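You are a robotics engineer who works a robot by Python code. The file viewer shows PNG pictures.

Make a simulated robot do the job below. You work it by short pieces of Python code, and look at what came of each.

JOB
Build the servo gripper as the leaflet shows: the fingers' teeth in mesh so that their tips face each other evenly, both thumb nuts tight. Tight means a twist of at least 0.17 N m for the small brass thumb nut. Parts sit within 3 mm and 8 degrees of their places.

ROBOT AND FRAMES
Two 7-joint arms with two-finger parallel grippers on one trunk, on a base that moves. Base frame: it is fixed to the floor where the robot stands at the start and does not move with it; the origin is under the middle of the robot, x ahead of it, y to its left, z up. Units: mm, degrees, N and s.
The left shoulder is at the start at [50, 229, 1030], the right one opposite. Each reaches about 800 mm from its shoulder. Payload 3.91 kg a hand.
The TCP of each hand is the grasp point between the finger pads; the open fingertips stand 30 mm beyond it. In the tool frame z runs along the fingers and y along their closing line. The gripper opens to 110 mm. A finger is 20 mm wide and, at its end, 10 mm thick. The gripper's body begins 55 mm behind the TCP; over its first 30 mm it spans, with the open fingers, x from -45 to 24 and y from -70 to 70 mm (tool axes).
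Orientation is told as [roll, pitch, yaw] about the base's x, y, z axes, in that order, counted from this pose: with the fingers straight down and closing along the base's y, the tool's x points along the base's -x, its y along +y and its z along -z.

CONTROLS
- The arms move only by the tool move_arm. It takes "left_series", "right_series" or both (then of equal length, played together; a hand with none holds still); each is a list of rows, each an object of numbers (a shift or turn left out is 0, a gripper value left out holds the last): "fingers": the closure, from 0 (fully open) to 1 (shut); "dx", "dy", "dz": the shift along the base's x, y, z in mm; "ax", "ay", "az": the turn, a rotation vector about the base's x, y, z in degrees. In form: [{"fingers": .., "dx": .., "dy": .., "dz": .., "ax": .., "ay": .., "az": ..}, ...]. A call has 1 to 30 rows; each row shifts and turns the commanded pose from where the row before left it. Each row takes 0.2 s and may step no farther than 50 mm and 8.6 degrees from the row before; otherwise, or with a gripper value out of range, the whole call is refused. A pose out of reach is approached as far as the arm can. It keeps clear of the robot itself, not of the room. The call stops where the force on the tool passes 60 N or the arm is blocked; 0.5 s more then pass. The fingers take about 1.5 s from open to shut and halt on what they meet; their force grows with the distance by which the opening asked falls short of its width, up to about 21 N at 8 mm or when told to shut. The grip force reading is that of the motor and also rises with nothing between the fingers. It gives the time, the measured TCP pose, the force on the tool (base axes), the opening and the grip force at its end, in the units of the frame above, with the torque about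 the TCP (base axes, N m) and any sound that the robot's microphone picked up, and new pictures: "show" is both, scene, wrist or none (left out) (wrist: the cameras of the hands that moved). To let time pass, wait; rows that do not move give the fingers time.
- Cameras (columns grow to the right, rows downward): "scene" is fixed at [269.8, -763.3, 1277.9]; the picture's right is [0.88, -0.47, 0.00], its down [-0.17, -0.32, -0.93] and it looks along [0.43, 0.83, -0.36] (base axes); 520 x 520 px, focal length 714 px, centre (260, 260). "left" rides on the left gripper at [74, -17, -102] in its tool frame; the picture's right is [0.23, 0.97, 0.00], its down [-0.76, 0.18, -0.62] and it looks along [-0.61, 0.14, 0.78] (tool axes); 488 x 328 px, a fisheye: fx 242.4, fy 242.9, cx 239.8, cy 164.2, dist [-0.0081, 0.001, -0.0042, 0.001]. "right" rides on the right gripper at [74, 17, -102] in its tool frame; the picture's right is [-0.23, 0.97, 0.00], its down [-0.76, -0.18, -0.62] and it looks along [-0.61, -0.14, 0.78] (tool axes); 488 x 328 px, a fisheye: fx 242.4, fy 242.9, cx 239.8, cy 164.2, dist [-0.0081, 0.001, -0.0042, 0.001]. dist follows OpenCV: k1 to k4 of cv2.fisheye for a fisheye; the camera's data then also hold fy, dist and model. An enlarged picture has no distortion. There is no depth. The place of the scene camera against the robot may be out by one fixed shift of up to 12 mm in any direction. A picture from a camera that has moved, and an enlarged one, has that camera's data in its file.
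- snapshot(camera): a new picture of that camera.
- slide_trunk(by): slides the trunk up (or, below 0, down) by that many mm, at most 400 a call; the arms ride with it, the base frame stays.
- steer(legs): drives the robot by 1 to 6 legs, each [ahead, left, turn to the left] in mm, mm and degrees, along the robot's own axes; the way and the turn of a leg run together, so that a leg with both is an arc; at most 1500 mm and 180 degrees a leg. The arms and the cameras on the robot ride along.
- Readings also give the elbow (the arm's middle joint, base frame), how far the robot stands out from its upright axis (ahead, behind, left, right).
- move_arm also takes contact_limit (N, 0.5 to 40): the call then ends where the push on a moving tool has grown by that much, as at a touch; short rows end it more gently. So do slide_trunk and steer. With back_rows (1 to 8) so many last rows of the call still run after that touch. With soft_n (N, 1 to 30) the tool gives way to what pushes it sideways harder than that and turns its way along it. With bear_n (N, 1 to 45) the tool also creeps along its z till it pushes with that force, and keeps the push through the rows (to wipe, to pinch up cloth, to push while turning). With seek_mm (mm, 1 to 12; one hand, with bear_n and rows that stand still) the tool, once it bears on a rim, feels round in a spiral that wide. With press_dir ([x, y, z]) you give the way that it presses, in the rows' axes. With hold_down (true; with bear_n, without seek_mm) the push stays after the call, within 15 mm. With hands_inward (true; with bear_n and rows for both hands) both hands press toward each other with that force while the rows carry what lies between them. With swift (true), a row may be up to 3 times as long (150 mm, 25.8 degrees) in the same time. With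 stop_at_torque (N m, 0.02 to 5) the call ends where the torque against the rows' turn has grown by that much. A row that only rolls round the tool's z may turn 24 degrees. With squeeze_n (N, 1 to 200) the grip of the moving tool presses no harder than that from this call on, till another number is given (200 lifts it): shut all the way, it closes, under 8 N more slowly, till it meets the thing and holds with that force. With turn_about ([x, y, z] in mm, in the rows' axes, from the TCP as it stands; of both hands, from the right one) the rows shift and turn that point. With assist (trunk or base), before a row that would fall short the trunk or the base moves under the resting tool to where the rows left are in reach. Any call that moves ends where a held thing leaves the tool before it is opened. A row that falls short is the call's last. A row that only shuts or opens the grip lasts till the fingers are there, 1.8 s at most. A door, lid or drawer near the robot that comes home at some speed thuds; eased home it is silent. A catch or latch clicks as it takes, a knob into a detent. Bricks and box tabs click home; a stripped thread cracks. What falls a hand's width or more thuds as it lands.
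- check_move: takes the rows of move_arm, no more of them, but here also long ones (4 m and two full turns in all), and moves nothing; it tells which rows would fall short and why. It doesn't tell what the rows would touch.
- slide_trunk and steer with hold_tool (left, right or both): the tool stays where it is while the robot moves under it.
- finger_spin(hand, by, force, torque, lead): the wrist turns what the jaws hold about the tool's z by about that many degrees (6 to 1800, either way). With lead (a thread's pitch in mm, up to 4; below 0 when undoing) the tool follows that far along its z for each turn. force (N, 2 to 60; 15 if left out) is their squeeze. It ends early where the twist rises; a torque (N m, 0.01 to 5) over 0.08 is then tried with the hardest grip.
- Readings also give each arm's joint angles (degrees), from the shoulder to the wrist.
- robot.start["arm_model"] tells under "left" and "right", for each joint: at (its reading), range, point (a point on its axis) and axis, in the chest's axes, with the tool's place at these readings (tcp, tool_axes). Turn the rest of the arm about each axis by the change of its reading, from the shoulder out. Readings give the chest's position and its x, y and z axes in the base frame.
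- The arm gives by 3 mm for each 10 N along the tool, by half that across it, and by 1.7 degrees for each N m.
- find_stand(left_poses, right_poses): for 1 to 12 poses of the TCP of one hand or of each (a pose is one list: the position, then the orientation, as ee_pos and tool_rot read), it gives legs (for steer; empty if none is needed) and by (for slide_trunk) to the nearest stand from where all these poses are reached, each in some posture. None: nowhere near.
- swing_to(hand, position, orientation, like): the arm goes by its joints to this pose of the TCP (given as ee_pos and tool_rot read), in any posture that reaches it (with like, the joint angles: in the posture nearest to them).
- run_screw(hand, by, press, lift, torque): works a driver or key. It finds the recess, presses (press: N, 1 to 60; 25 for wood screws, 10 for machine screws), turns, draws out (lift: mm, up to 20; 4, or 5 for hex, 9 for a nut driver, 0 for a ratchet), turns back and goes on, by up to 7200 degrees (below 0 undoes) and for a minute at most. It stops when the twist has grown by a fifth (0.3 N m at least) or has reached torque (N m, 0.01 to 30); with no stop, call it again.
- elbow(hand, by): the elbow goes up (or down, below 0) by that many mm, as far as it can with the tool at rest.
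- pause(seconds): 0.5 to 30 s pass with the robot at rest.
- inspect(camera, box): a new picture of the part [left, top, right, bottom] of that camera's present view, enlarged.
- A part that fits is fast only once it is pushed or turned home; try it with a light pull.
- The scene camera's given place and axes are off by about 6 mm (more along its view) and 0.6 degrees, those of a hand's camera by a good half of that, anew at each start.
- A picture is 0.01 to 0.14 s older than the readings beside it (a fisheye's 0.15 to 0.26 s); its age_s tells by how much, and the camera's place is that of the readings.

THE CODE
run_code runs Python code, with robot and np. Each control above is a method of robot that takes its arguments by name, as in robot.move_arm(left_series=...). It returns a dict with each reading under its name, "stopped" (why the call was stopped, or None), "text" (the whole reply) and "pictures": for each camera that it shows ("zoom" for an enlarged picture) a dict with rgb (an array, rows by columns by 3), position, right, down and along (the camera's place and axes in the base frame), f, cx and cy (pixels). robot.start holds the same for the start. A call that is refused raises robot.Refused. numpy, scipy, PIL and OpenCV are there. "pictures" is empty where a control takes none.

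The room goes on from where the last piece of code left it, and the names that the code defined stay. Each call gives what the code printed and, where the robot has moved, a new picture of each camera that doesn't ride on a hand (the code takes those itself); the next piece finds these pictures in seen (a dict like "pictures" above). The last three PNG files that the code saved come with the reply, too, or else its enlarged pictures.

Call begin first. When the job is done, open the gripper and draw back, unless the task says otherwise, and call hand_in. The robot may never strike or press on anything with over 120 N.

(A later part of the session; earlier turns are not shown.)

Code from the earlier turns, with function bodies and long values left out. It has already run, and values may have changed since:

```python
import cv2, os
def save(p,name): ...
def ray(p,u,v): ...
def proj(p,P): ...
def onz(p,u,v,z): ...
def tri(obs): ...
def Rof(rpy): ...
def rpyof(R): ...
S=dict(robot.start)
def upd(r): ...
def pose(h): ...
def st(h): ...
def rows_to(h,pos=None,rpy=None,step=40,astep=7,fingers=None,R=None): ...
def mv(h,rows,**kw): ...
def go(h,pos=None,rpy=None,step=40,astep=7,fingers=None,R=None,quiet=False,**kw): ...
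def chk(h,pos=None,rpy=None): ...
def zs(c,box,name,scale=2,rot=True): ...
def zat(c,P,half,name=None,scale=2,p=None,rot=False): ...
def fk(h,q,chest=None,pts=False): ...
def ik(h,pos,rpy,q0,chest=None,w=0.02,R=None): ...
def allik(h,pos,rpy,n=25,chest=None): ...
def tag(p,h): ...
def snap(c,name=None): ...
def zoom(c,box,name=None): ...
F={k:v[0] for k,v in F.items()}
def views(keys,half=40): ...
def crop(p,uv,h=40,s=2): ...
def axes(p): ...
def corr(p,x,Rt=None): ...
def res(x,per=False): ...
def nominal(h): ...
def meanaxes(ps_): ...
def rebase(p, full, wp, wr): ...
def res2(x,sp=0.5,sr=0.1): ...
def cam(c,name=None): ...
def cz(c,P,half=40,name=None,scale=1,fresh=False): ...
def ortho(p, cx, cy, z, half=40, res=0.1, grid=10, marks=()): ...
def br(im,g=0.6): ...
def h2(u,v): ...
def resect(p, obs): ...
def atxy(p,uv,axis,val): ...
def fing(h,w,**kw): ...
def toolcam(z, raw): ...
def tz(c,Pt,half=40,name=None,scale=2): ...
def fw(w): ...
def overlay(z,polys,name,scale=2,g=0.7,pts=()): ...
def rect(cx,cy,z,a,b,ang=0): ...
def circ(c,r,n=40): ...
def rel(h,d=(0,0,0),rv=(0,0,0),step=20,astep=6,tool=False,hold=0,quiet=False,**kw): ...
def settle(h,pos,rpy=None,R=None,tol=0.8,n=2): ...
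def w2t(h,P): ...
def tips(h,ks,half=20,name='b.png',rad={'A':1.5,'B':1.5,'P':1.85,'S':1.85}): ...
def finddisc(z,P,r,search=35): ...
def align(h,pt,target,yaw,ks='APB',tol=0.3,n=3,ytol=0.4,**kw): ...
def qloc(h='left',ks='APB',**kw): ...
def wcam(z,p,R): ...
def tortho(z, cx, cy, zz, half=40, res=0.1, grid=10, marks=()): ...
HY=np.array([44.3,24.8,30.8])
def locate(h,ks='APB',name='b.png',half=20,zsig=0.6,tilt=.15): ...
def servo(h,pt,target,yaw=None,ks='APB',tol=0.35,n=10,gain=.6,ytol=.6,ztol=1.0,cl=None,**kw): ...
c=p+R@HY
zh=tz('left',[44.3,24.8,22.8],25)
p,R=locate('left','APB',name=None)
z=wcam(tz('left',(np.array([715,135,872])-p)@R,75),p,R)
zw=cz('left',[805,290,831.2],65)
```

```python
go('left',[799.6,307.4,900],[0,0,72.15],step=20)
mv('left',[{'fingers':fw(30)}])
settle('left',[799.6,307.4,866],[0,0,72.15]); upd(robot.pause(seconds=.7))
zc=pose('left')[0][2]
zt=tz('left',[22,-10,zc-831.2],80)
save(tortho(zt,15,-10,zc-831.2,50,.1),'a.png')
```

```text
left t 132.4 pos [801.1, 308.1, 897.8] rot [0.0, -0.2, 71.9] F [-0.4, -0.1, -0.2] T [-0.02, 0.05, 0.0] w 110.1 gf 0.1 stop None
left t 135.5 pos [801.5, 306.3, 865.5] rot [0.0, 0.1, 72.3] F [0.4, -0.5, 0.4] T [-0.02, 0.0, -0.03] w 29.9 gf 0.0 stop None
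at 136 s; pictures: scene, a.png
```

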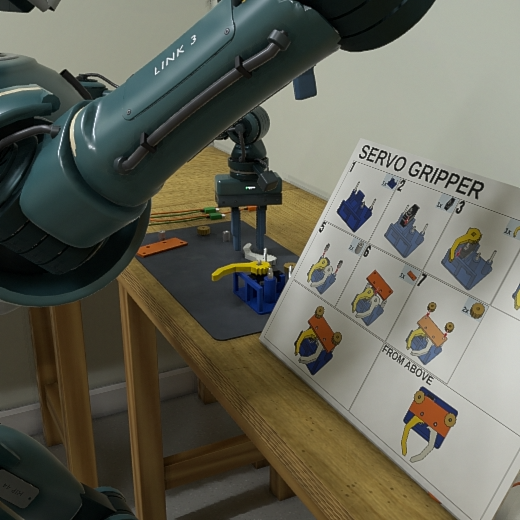

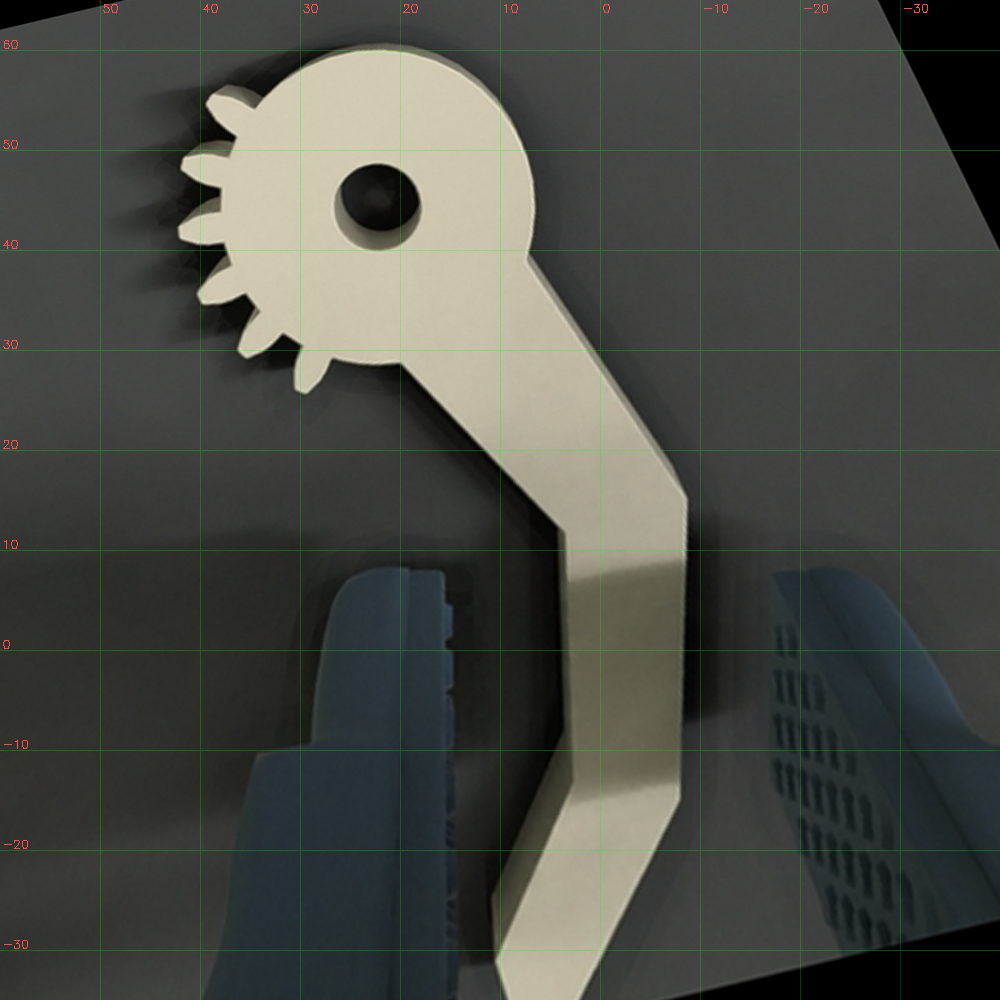

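```python
rel('left',[0,2.2,4],tool=True,step=3,hold=1)
zc=pose('left')[0][2]
rel('left',[0,0,854.2-zc],step=1.5,contact_limit=3,hold=2)
r=mv('left',[{'fingers':1.0}]); st('left')
upd(robot.pause(seconds=.5)); st('left'); zg=pose('left')[0][2]
zt0=tz('left',[22,-10,zg-831.2],80)
rel('left',[0,0,15],step=5); rel('left',[0,0,60],hold=3)
zt1=tz('left',[22,-10,zg-831.2],80)
save(np.hstack([tortho(z_,20,-15,zg-831.2,45,.125) for z_ in(zt0,zt1)]),'a.png')
zh=tz('left',[44.3,-24.5,zg-831.2],48)
save(tortho(zh,44.3,-24.5,zg-831.2,22,.05,grid=5),'b.png'); print(zg-831.2)
```

```text
left t 137.0 pos [799.2, 308.4, 862.1] rot [0.0, 0.1, 72.3] F [0.4, 0.6, 0.0] T [0.0, 0.01, 0.03] w 29.9 gf 0.0 stop None
left t 138.8 pos [799.7, 307.4, 855.2] rot [0.0, 0.1, 72.3] F [0.1, 0.0, 0.1] T [0.03, -0.02, 0.03] w 29.9 gf 0.2 stop None
left t 139.6 pos [799.7, 307.3, 855.2] rot [0.0, 0.1, 72.3] F [0.1, -0.5, 0.8] T [0.0, -0.03, 0.01] w 10.6 gf 20.8 stop None
left t 140.1 pos [799.7, 307.3, 855.2] rot [-0.1, 0.1, 72.3] F [0.0, -0.3, 0.1] T [-0.02, 0.0, -0.02] w 10.6 gf 21.3 stop None
left t 141.2 pos [800.7, 308.0, 868.0] rot [0.0, 0.1, 72.3] F [-0.4, -0.4, -0.3] T [0.0, -0.01, 0.01] w 10.6 gf 21.1 stop None
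left t 142.4 pos [797.4, 305.4, 929.5] rot [0.0, 0.1, 72.3] F [-0.5, -0.2, 0.0] T [0.02, 0.02, -0.01] w 10.6 gf 20.9 stop None
24.0
at 142 s; pictures: scene, a.png, b.png
```

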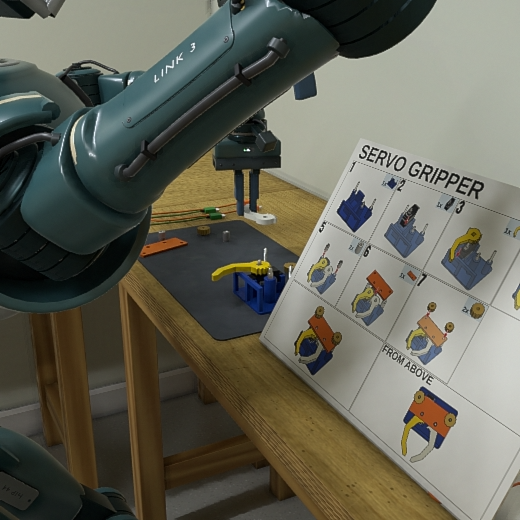

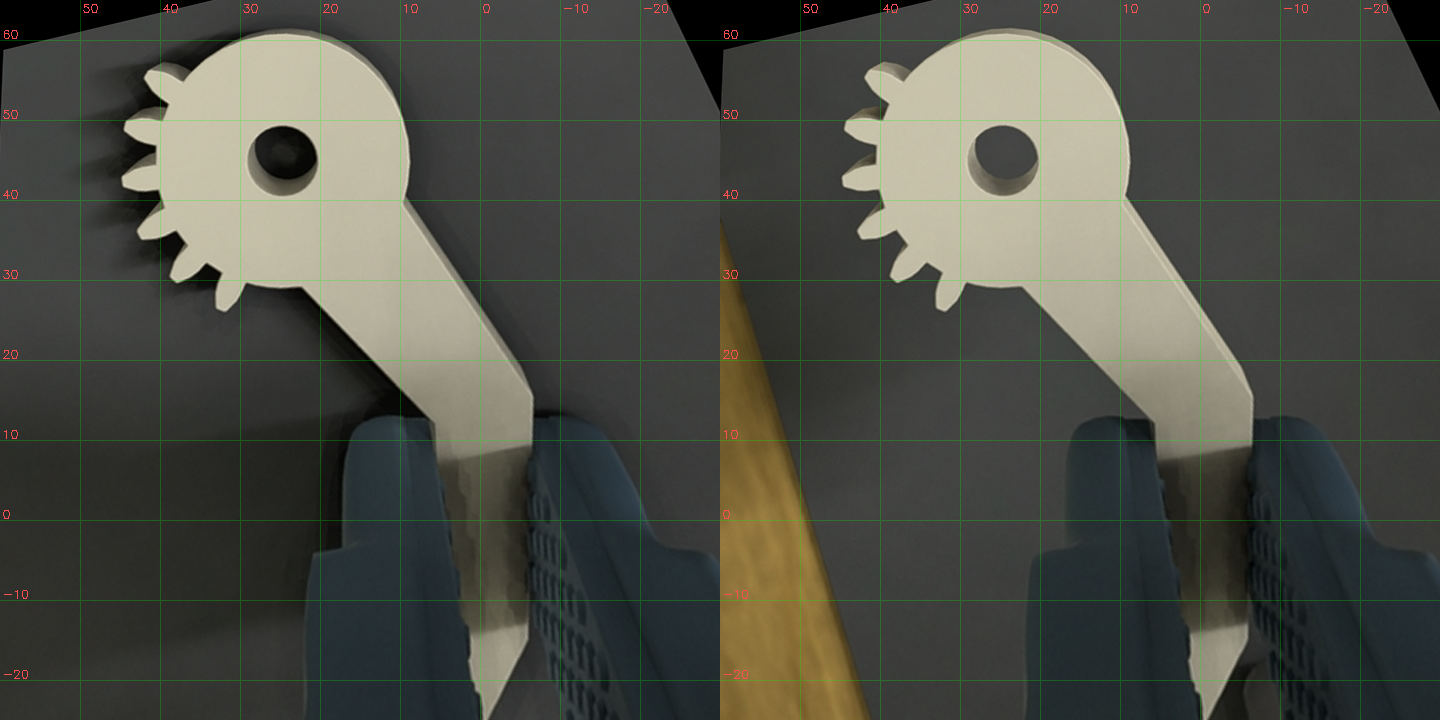

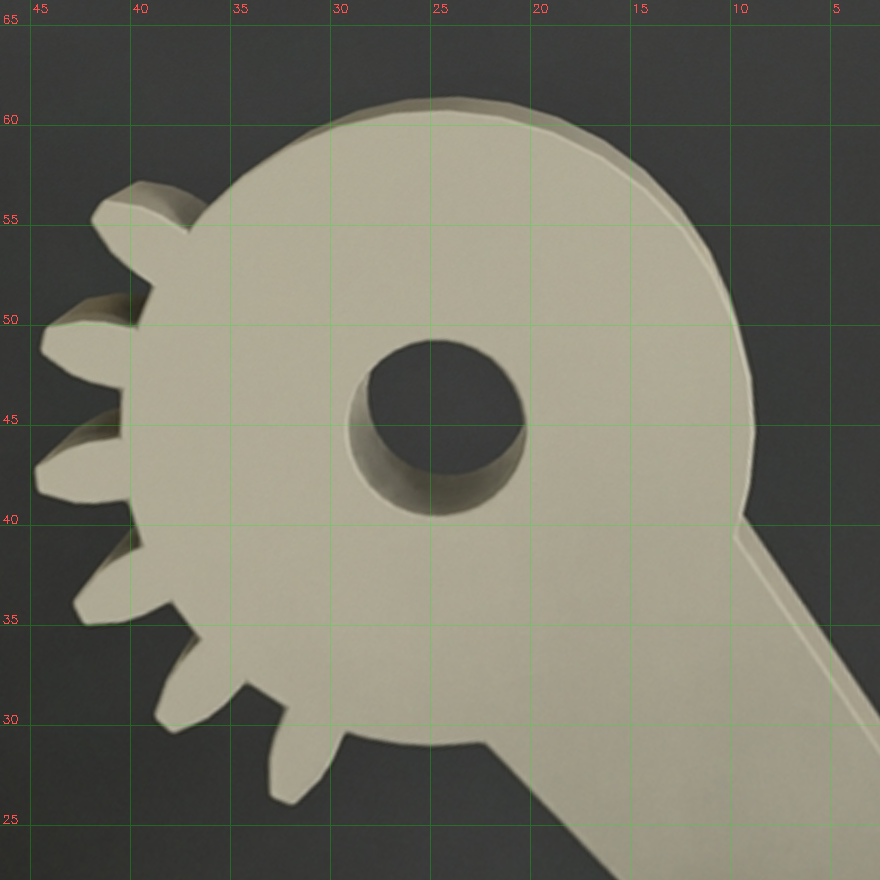

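```python
HW=np.array([44.95,-24.65,32.0])
OFF=np.array([2.2,1.4,0])
Rt=Rof([0,0,161.6-0.5]); tgt=np.array([734.72,105.45,893])+OFF-Rt@HW
go('left',[760,200,940],[0,0,120],step=25)
go('left',[tgt[0],tgt[1],940],R=Rt,step=25)
settle('left',[tgt[0],tgt[1],938],R=Rt)
rel('left',[0,0,-20],step=4,hold=3)
cam('left','a.png')
p,R=locate('left','ASB'); print(p+R@HW)
```

```text
left t 144.5 pos [761.3, 201.4, 939.8] rot [0.2, -0.1, 119.9] F [1.1, 0.2, 0.2] T [-0.01, 0.05, -0.02] w 10.6 gf 21.2 stop None
left t 146.0 pos [685.6, 98.2, 939.0] rot [-0.5, -0.2, 160.9] F [1.0, 0.4, 0.2] T [0.0, -0.02, 0.0] w 10.6 gf 21.0 stop None
left t 147.0 pos [687.5, 97.6, 936.9] rot [0.3, 0.2, 161.4] F [1.1, -0.6, -0.6] T [0.0, -0.01, -0.01] w 10.6 gf 21.0 stop None
left t 148.7 pos [686.6, 97.0, 915.5] rot [0.3, 0.2, 161.3] F [0.2, 0.2, -1.3] T [0.01, 0.0, 0.02] w 10.6 gf 20.6 stop None
located [684.37  95.23 915.17] [  0.32   0.2  161.85] d [-0.03 -0.37 -0.33] res px [-0.8  0.1  1.4 -0.3 -0.5  0.1]
[734.82 104.45 883.19]
at 149 s; pictures: scene, a.png, b.png
```

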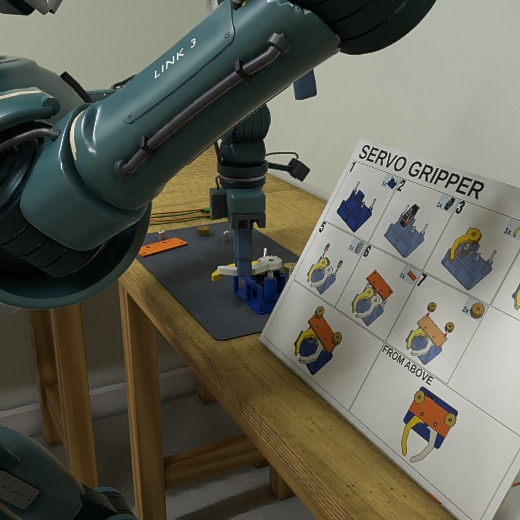

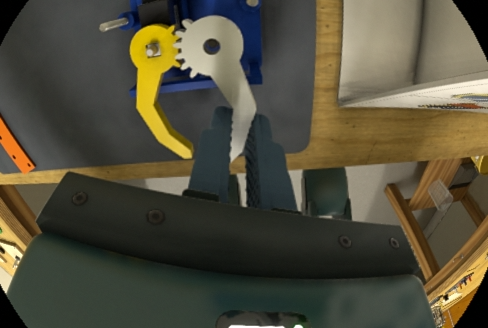

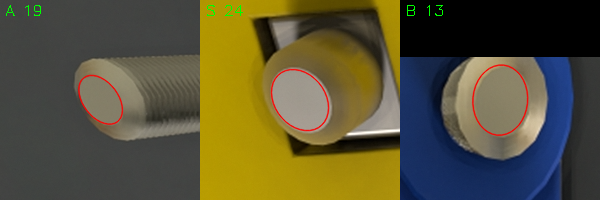

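```python
p,R=servo('left',HW,[734.72,105.45,882.5],161.6,ks='AS',tol=.5)
c=p+R@HW
if np.hypot(*(c[:2]-F['P'][:2]))<0.9:
    rel('left',[0,0,874.2-c[2]],step=1,contact_limit=2.5,hold=2)
    p,R=locate('left','ASP'); c=p+R@HW; print(c)
z=wcam(tz('left',[40,-40,28],55),p,R)
save(np.hstack([ortho(z,735,118,zz_,20,.06,grid=5) for zz_ in(872.3,c[2]+8)]),'a.png')
```

```text
err [-0.16  1.2  -1.03] -0.28 F [0.2, 0.2, -1.3]
  err [ 0.32 -0.33 -1.01] -0.23 F [0.7, 0.6, 0.1]
  err [ 0.3  -0.31 -0.93] -0.26 F [0.2, 0.3, -0.5]
left t 153.1 pos [687.6, 98.2, 906.4] rot [0.3, 0.2, 161.3] F [-0.3, -0.4, 0.1] T [0.0, 0.01, -0.01] w 10.6 gf 20.7 stop None
located [683.7   97.07 905.9 ] [  0.32   0.31 160.7 ] d [-1.7   0.27 -0.5 ] res px [-1.7  3.5  1.6 -6.1 -0.1  3. ]
[734.37 105.25 874.01]
at 153 s; pictures: scene, b.png, a.png
```

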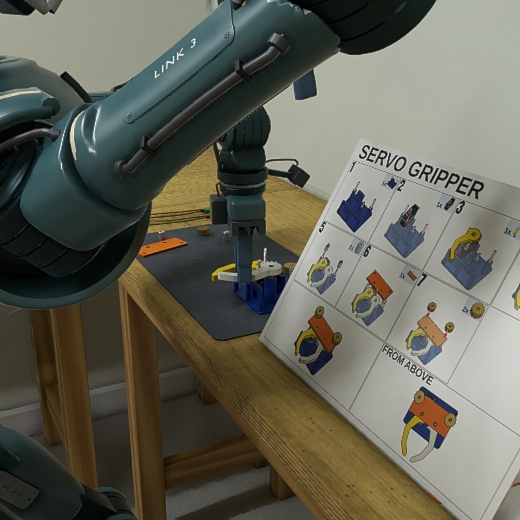

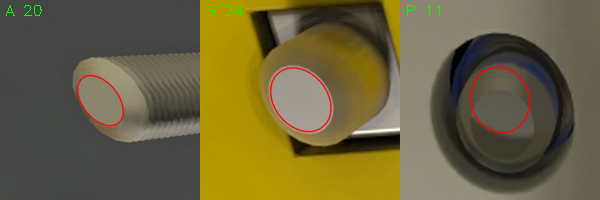

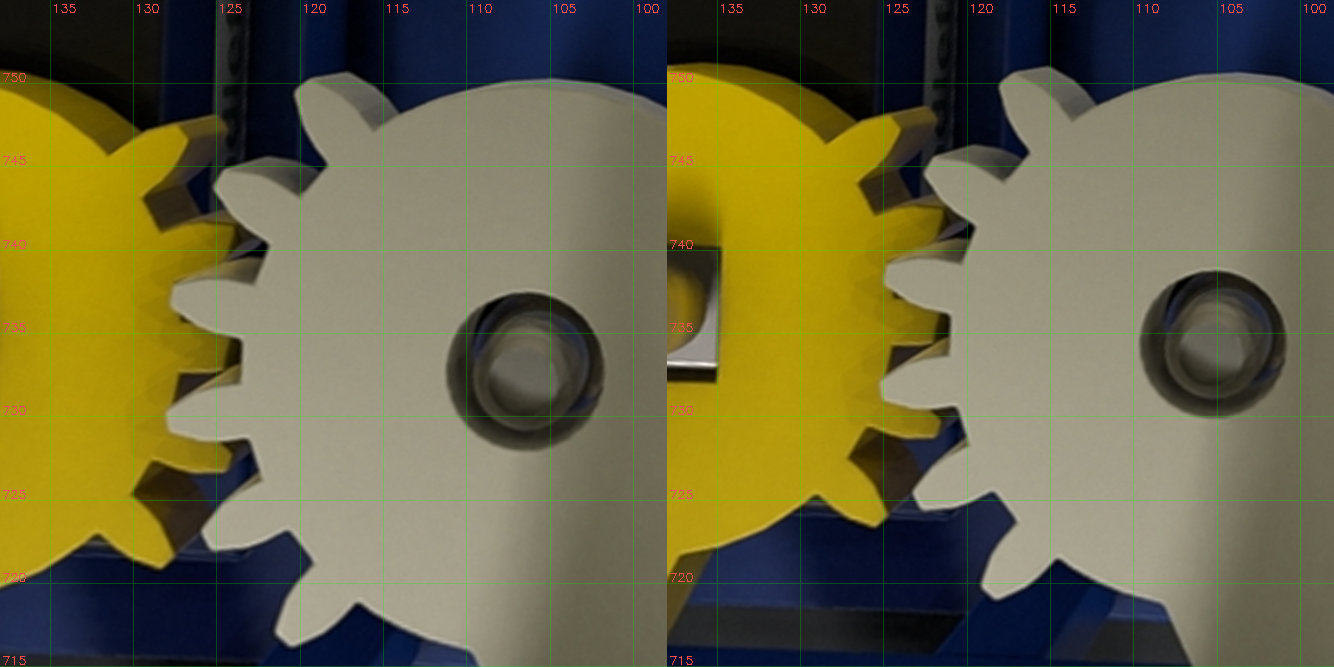

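```python
p,R=servo('left',HW,[734.72,105.4,873.8],161.65,ks='AS',tol=.28,ztol=.8,n=12,ytol=.7)
c=p+R@HW; print(c)
z=wcam(tz('left',[40,-40,28],55),p,R)
# white top outline (from this picture) drawn on the yellow top plane
oy=ortho(z,735,118,872.3,20,.04,grid=5); ow=ortho(z,735,118,c[2]+8,20,.04,grid=0)
hs=cv2.cvtColor(ow,cv2.COLOR_RGB2HSV); m=((hs[...,1]<90)&(hs[...,2]>120)).astype(np.uint8)
cs,_=cv2.findContours(cv2.morphologyEx(m,cv2.MORPH_OPEN,np.ones((5,5))),cv2.RETR_LIST,cv2.CHAIN_APPROX_NONE)
cv2.drawContours(oy,[k for k in cs if len(k)>300],-1,(255,0,0),1)
save(oy,'a.png')
zh=tz('left',[44.95,-24.65,24],20); save(br(tortho(zh,44.95,-24.65,24,8,.02,grid=2)),'c.png')
```

```text
err [-0.72  0.39 -0.22] -0.25 F [-0.3, -0.4, 0.1]
  err [-0.63  0.4  -0.35] -0.17 F [-0.5, 0.0, -0.4]
  err [ 0.18 -0.15 -0.11] -0.27 F [-0.3, 0.8, -0.4]
[734.54 105.55 873.91]
at 155 s; pictures: scene, b.png, a.png, c.png
```

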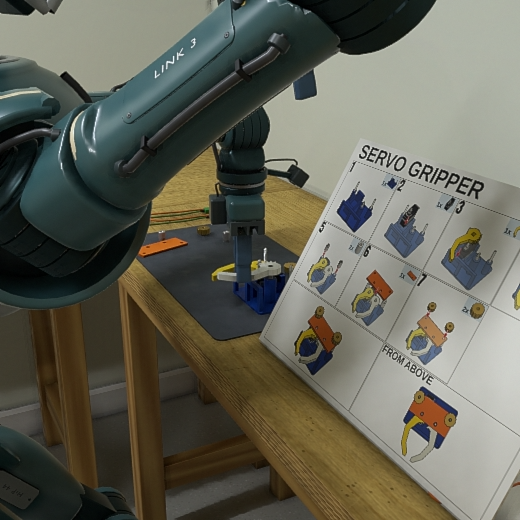

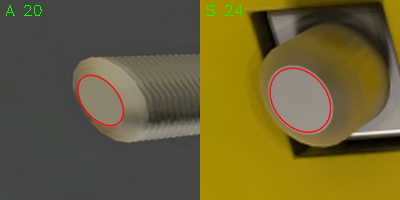

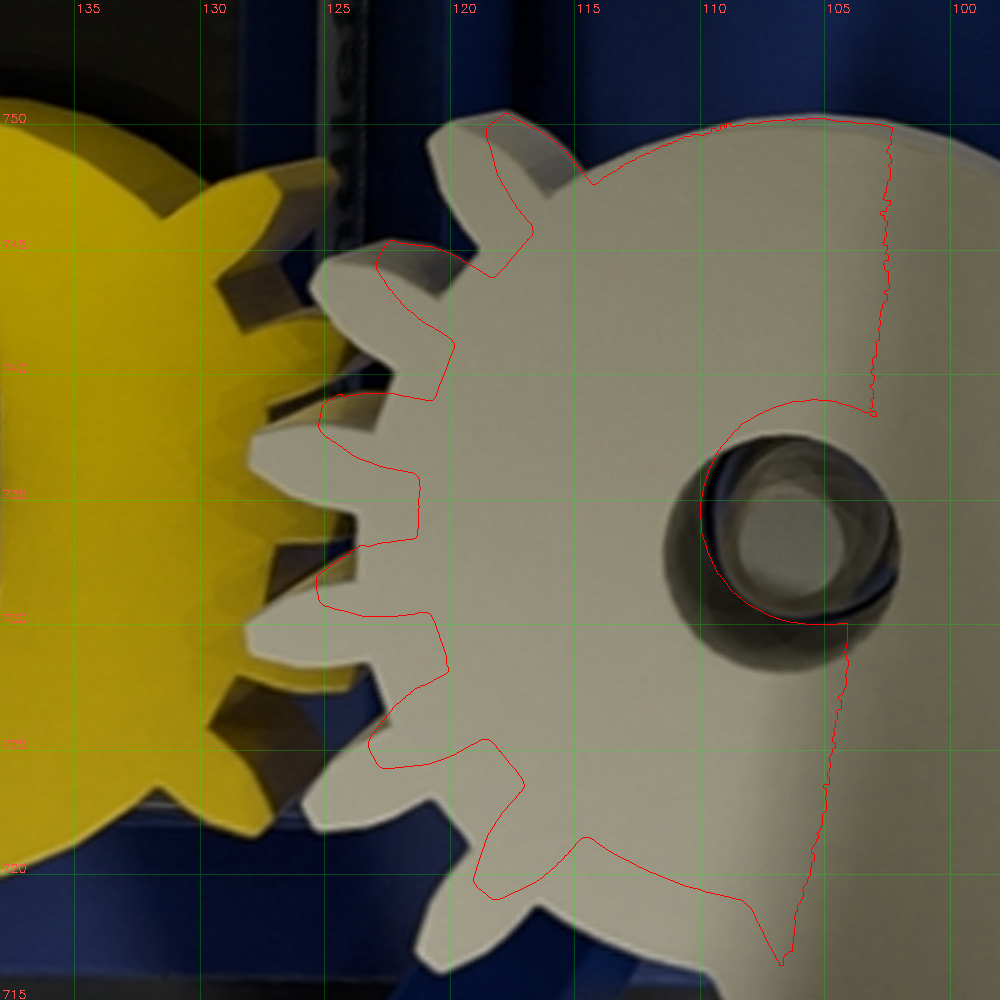

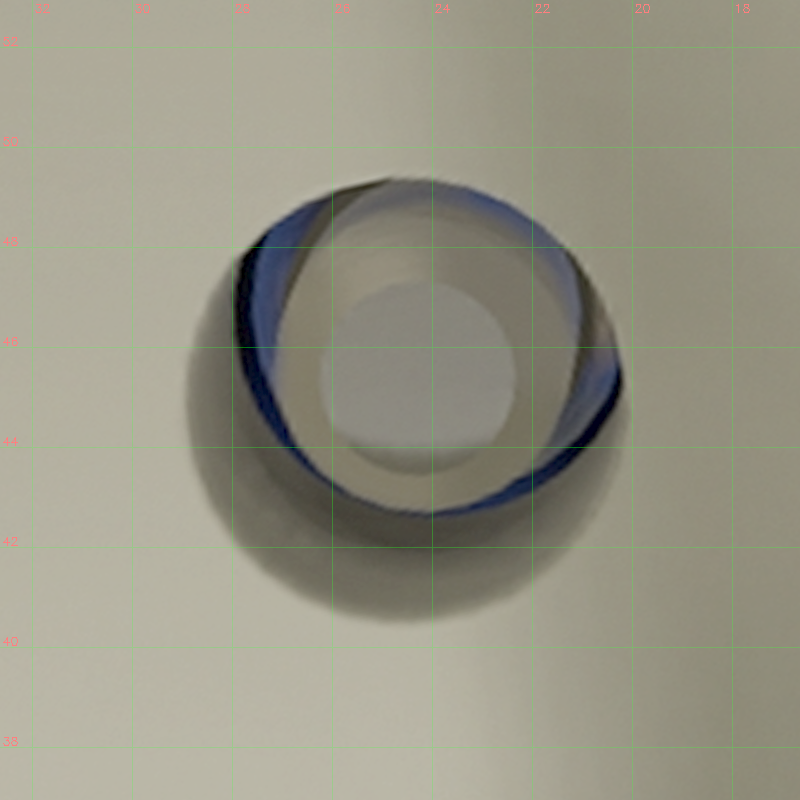

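```python
rel('left',[0,0,-5],step=1,contact_limit=2.5,hold=1)
p,R=locate('left','AS'); c=p+R@HW; print(c)
if not S['stopped']:
    rel('left',[0,0,-8],step=1,contact_limit=3)
    p,R=locate('left','AS'); c=p+R@HW; print(c)
z=wcam(tz('left',[40,-40,28],55),p,R)
save(ortho(z,735,118,872.3,22,.05,grid=5),'a.png')
_=cz('scene',[725,115,868],30,'c.png',2)
```

```text
left t 156.4 pos [686.1, 98.1, 900.6] rot [0.2, 0.2, 161.3] F [0.3, -0.2, -0.2] T [0.0, 0.03, 0.0] w 10.6 gf 20.8 stop None
located [683.99  96.14 900.48] [  0.2    0.21 161.9 ] d [ 0.09 -0.56 -0.12] res px [-0.2  0.5  0.2 -0.5]
[734.45 105.45 868.56]
left t 158.5 pos [685.8, 98.0, 896.2] rot [0.0, 0.3, 161.2] F [-0.9, 0.4, 0.3] T [0.01, 0.0, 0.01] w 10.6 gf 21.2 stop stopped in row 8 (left hand): the force on the tool changed by as much as was asked; the commanded pose now lies on the row's line, as far along as the tool got
located [683.95  96.16 895.5 ] [  0.05   0.28 161.73] d [ 0.35 -0.44 -0.7 ] res px [ 0.4  0.7 -0.3 -0.7]
[734.5 105.4 863.7]
at 159 s; pictures: scene, b.png, a.png, c.png
```

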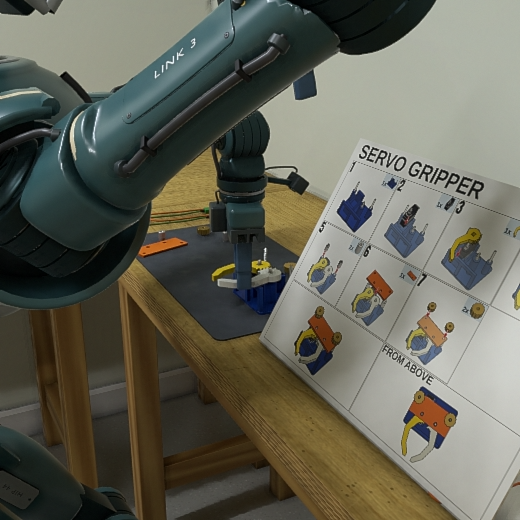

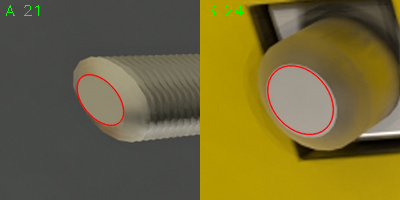

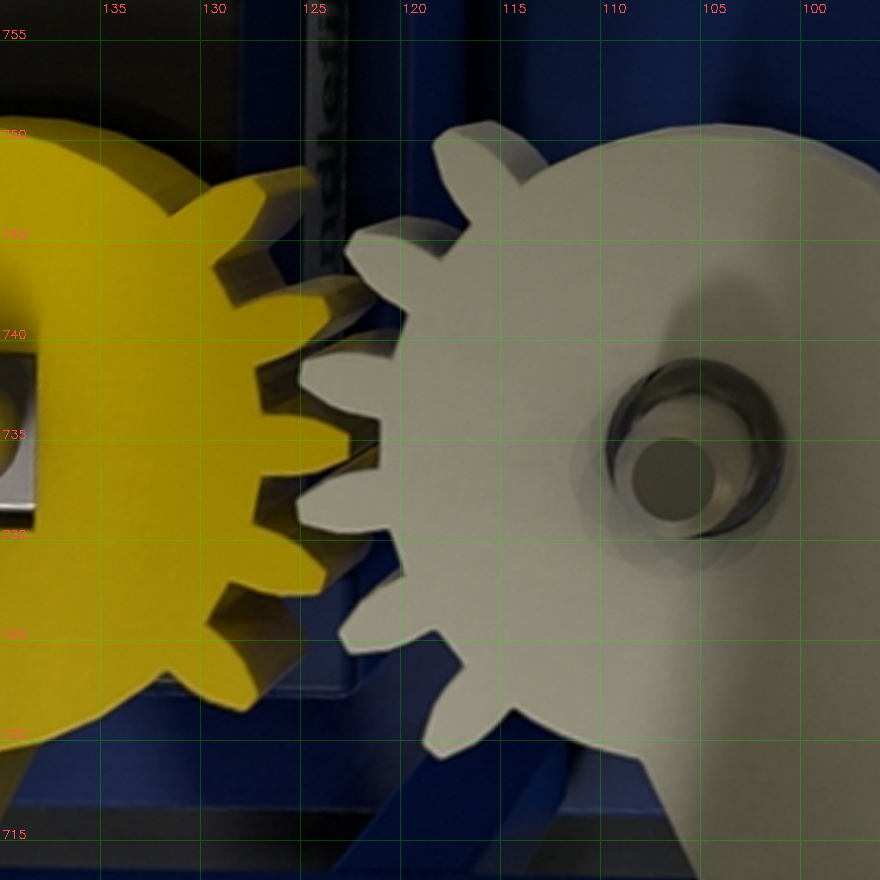

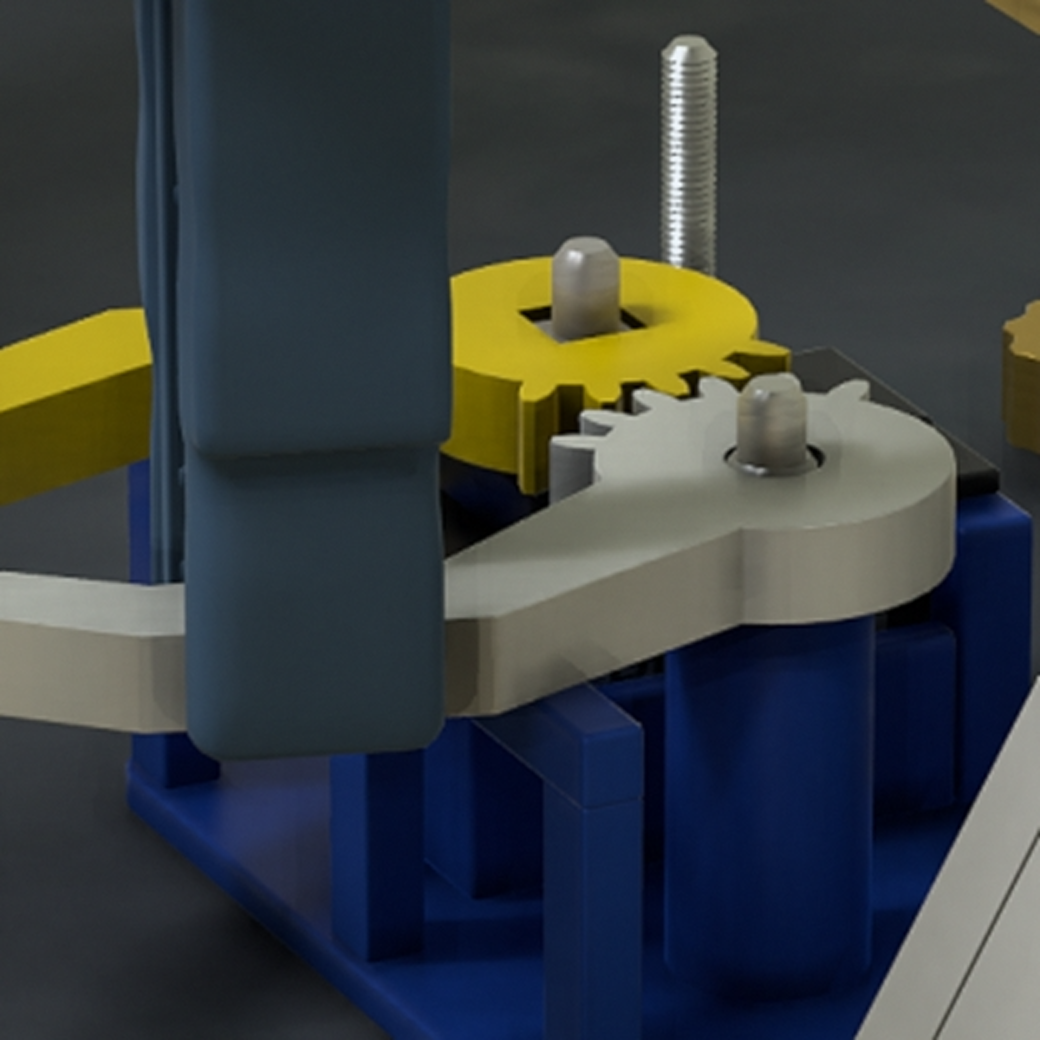

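```python
r=mv('left',[{'fingers':fw(19)}]); st('left')
rel('left',[0,0,14],step=3); rel('left',[0,0,30],step=10,hold=1)
mv('left',[{'fingers':0}])
go('left',[700,122,945],[0,0,179]); upd(robot.pause(seconds=1))
p,R=locate('left','APSB',name='b.png')
z=wcam(tz('left',(np.array([712,123,872])-p)@R,75),p,R)
save(ortho(z,710,123,872.2,65,.13),'a.png')
go('left',[760,380,960],[0,0,180]); go('left',[770,420,950],[0,0,180]); upd(robot.pause(seconds=1))
q1=cam('left','c.png'); qs=[cz('left',P,40) for P in([822,420,832],[800,470,832],[712,475,832])]
```

```text
left t 159.1 pos [686.1, 97.9, 896.2] rot [-0.1, -0.2, 161.3] F [-0.5, -0.2, 0.1] T [-0.02, 0.04, 0.0] w 18.8 gf 0.1 stop None
left t 160.4 pos [686.2, 98.7, 910.3] rot [0.0, -0.2, 161.3] F [0.5, -0.3, -0.1] T [0.0, 0.0, 0.02] w 18.8 gf 0.0 stop None
left t 161.4 pos [685.9, 99.0, 940.3] rot [-0.1, -0.2, 161.3] F [0.3, 0.2, 0.0] T [0.03, 0.04, -0.08] w 18.8 gf 0.0 stop None
left t 164.0 pos [699.8, 122.2, 944.4] rot [0.2, 0.2, 179.2] F [0.0, 0.7, -0.9] T [0.0, 0.0, -0.03] w 110.0 gf 0.1 stop None
located [697.58 120.94 943.31] [  0.07   0.2  179.57] d [-0.02  0.14 -0.69] res px [-0.1 -0.2  0.9 -2.9  0.2  1.5 -0.9  1.3]
left t 166.9 pos [759.8, 379.3, 961.8] rot [-0.1, -0.1, 180.0] F [-0.4, -0.4, 0.2] T [0.02, 0.05, 0.03] w 110.0 gf 0.0 stop None
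left t 167.6 pos [771.3, 422.0, 949.9] rot [0.0, 0.2, -180.0] F [-0.7, 0.0, 0.7] T [0.01, -0.01, 0.03] w 110.0 gf 0.0 stop None
at 169 s; pictures: scene, b.png, a.png, c.png
```

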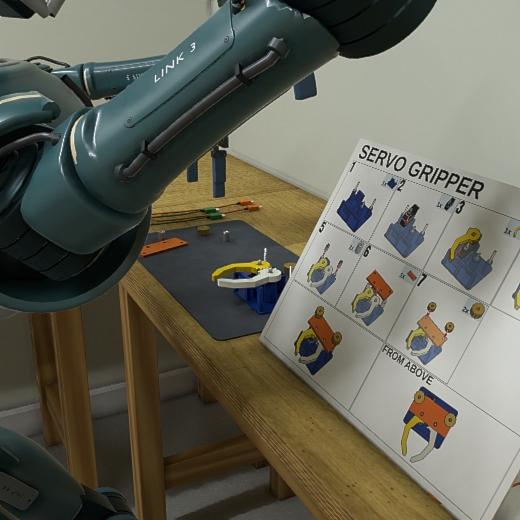

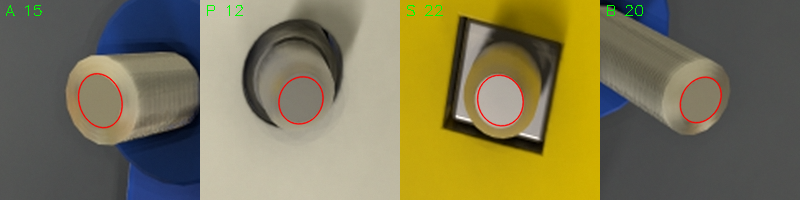

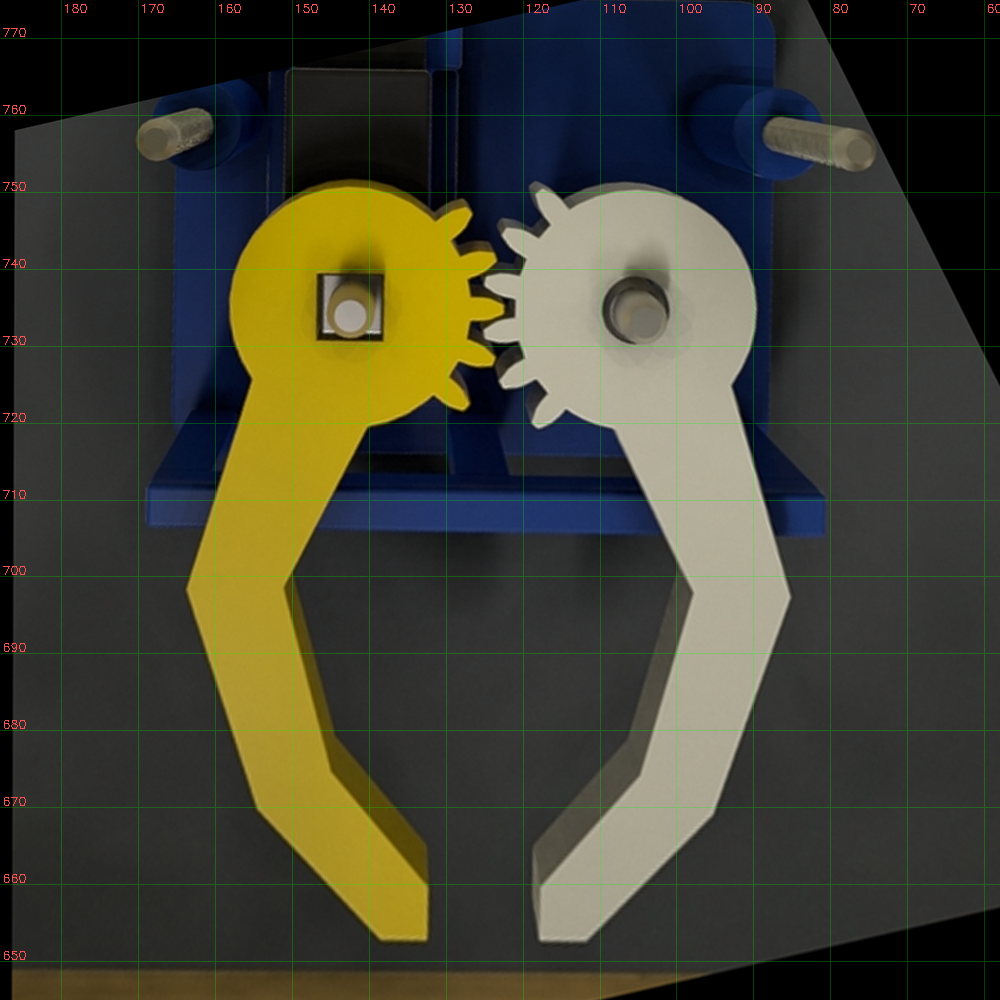

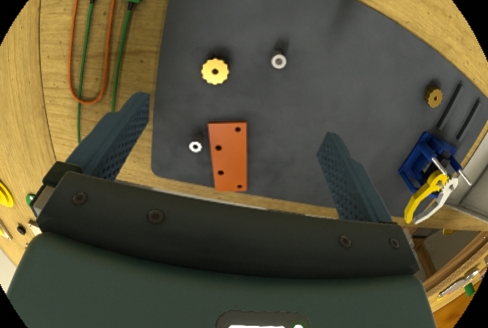

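```python
go('left',[735,440,950],[0,0,180]); upd(robot.pause(seconds=1))
q2=cam('left'); z=cz('left',[735,450,828],75)
save(ortho(z,740,450,827.3,half=100,res=0.2),'a.png')
print(z['position'])
qs2=[cz('left',P,40) for P in([822,420,832],[800,470,832],[712,475,832])]
save(np.vstack([np.hstack([q['rgb'] for q in qq]) for qq in(qs,qs2)]),'b.png')
```

```text
left t 169.5 pos [734.8, 439.6, 948.2] rot [0.2, -0.2, -180.0] F [0.8, 0.4, 0.4] T [-0.05, 0.0, 0.03] w 110.0 gf 0.1 stop None
[ 805.92  457.11 1048.37]
at 170 s; pictures: scene, a.png, b.png
```

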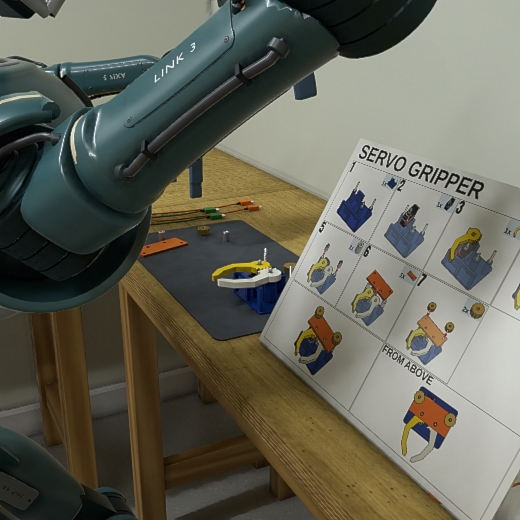

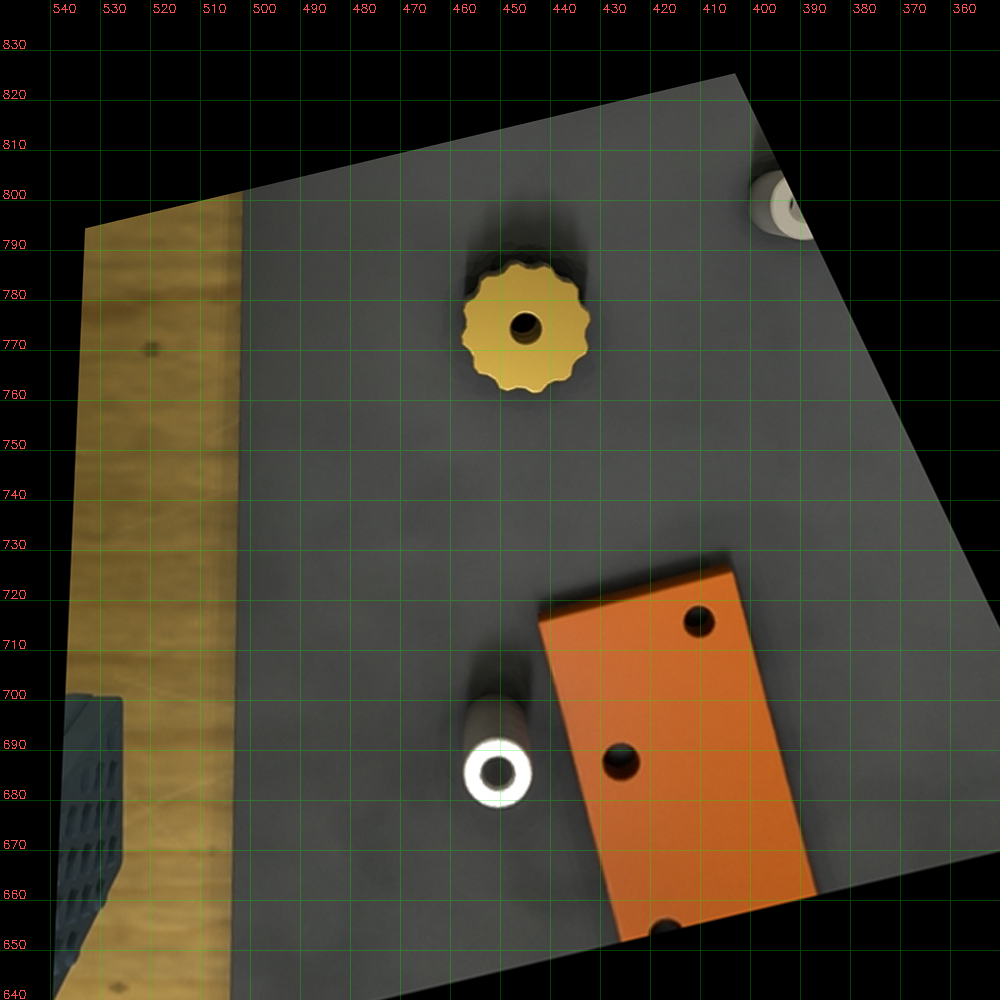

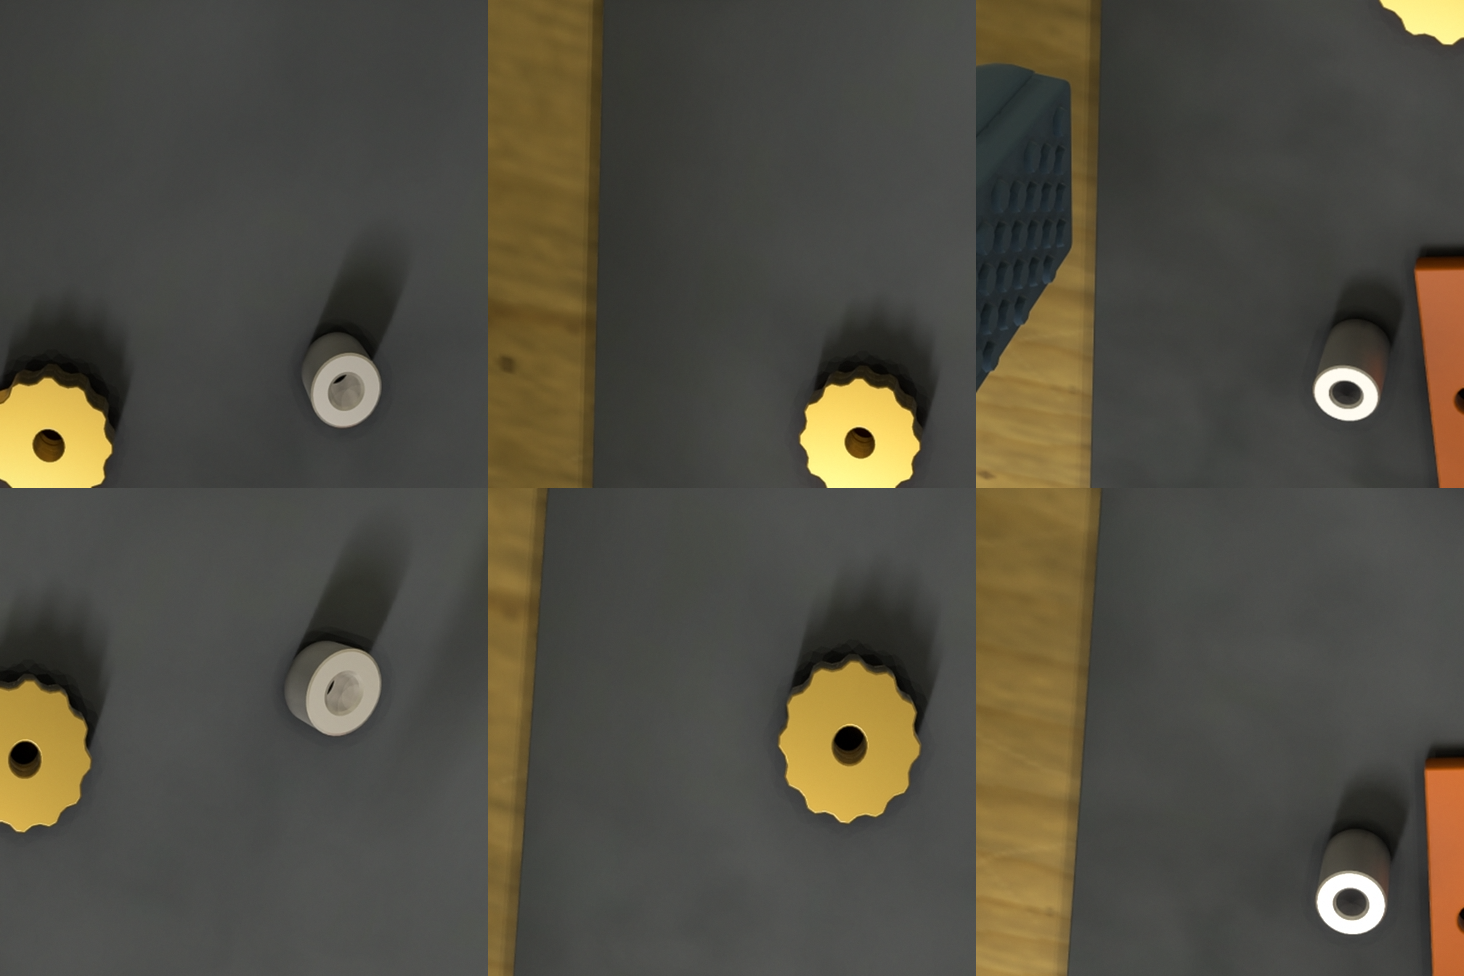

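```python
sp1=tri([(qs[0],346,391),(qs2[0],343,204)]); sp2=tri([(qs[2],370,393),(qs2[2],375,414)]); n2=tri([(qs[1],372,442),(qs2[1],362,257)])
print(sp1,sp2,n2)
SP1=onz(qs2[0],343,204,840.2); SP2=onz(qs2[2],375,414,840.2); N2=onz(qs2[1],362,257,835.5); print(SP1,SP2,N2)
go('left',[SP1[0],SP1[1],900],[0,0,180],step=20)
mv('left',[{'fingers':fw(30)}])
settle('left',[SP1[0],SP1[1],878],[0,0,180]); upd(robot.pause(seconds=.7))
zc=pose('left')[0][2]
zt=tz('left',[0,0,zc-840.2],35)
save(tortho(zt,0,0,zc-840.2,16,.04,grid=2),'a.png')
```

```text
(array([799.47, 392.87, 839.83]), [0.04, 0.04]) (array([693.49, 450.92, 841.55]), [0.13, 0.13]) (array([775.76, 445.31, 836.52]), [0.18, 0.18])
[799.46 392.95 840.2 ] [692.68 450.77 840.2 ] [775.52 445.09 835.5 ]
left t 171.9 pos [799.0, 391.7, 901.5] rot [0.0, 0.1, -179.9] F [1.0, 0.1, 0.4] T [0.01, -0.01, 0.0] w 110.0 gf 0.2 stop None
left t 174.1 pos [799.7, 393.6, 878.6] rot [0.0, 0.1, -179.9] F [-0.9, -0.3, -0.6] T [-0.01, -0.01, 0.02] w 30.0 gf 0.1 stop None
at 175 s; pictures: scene, a.png
```

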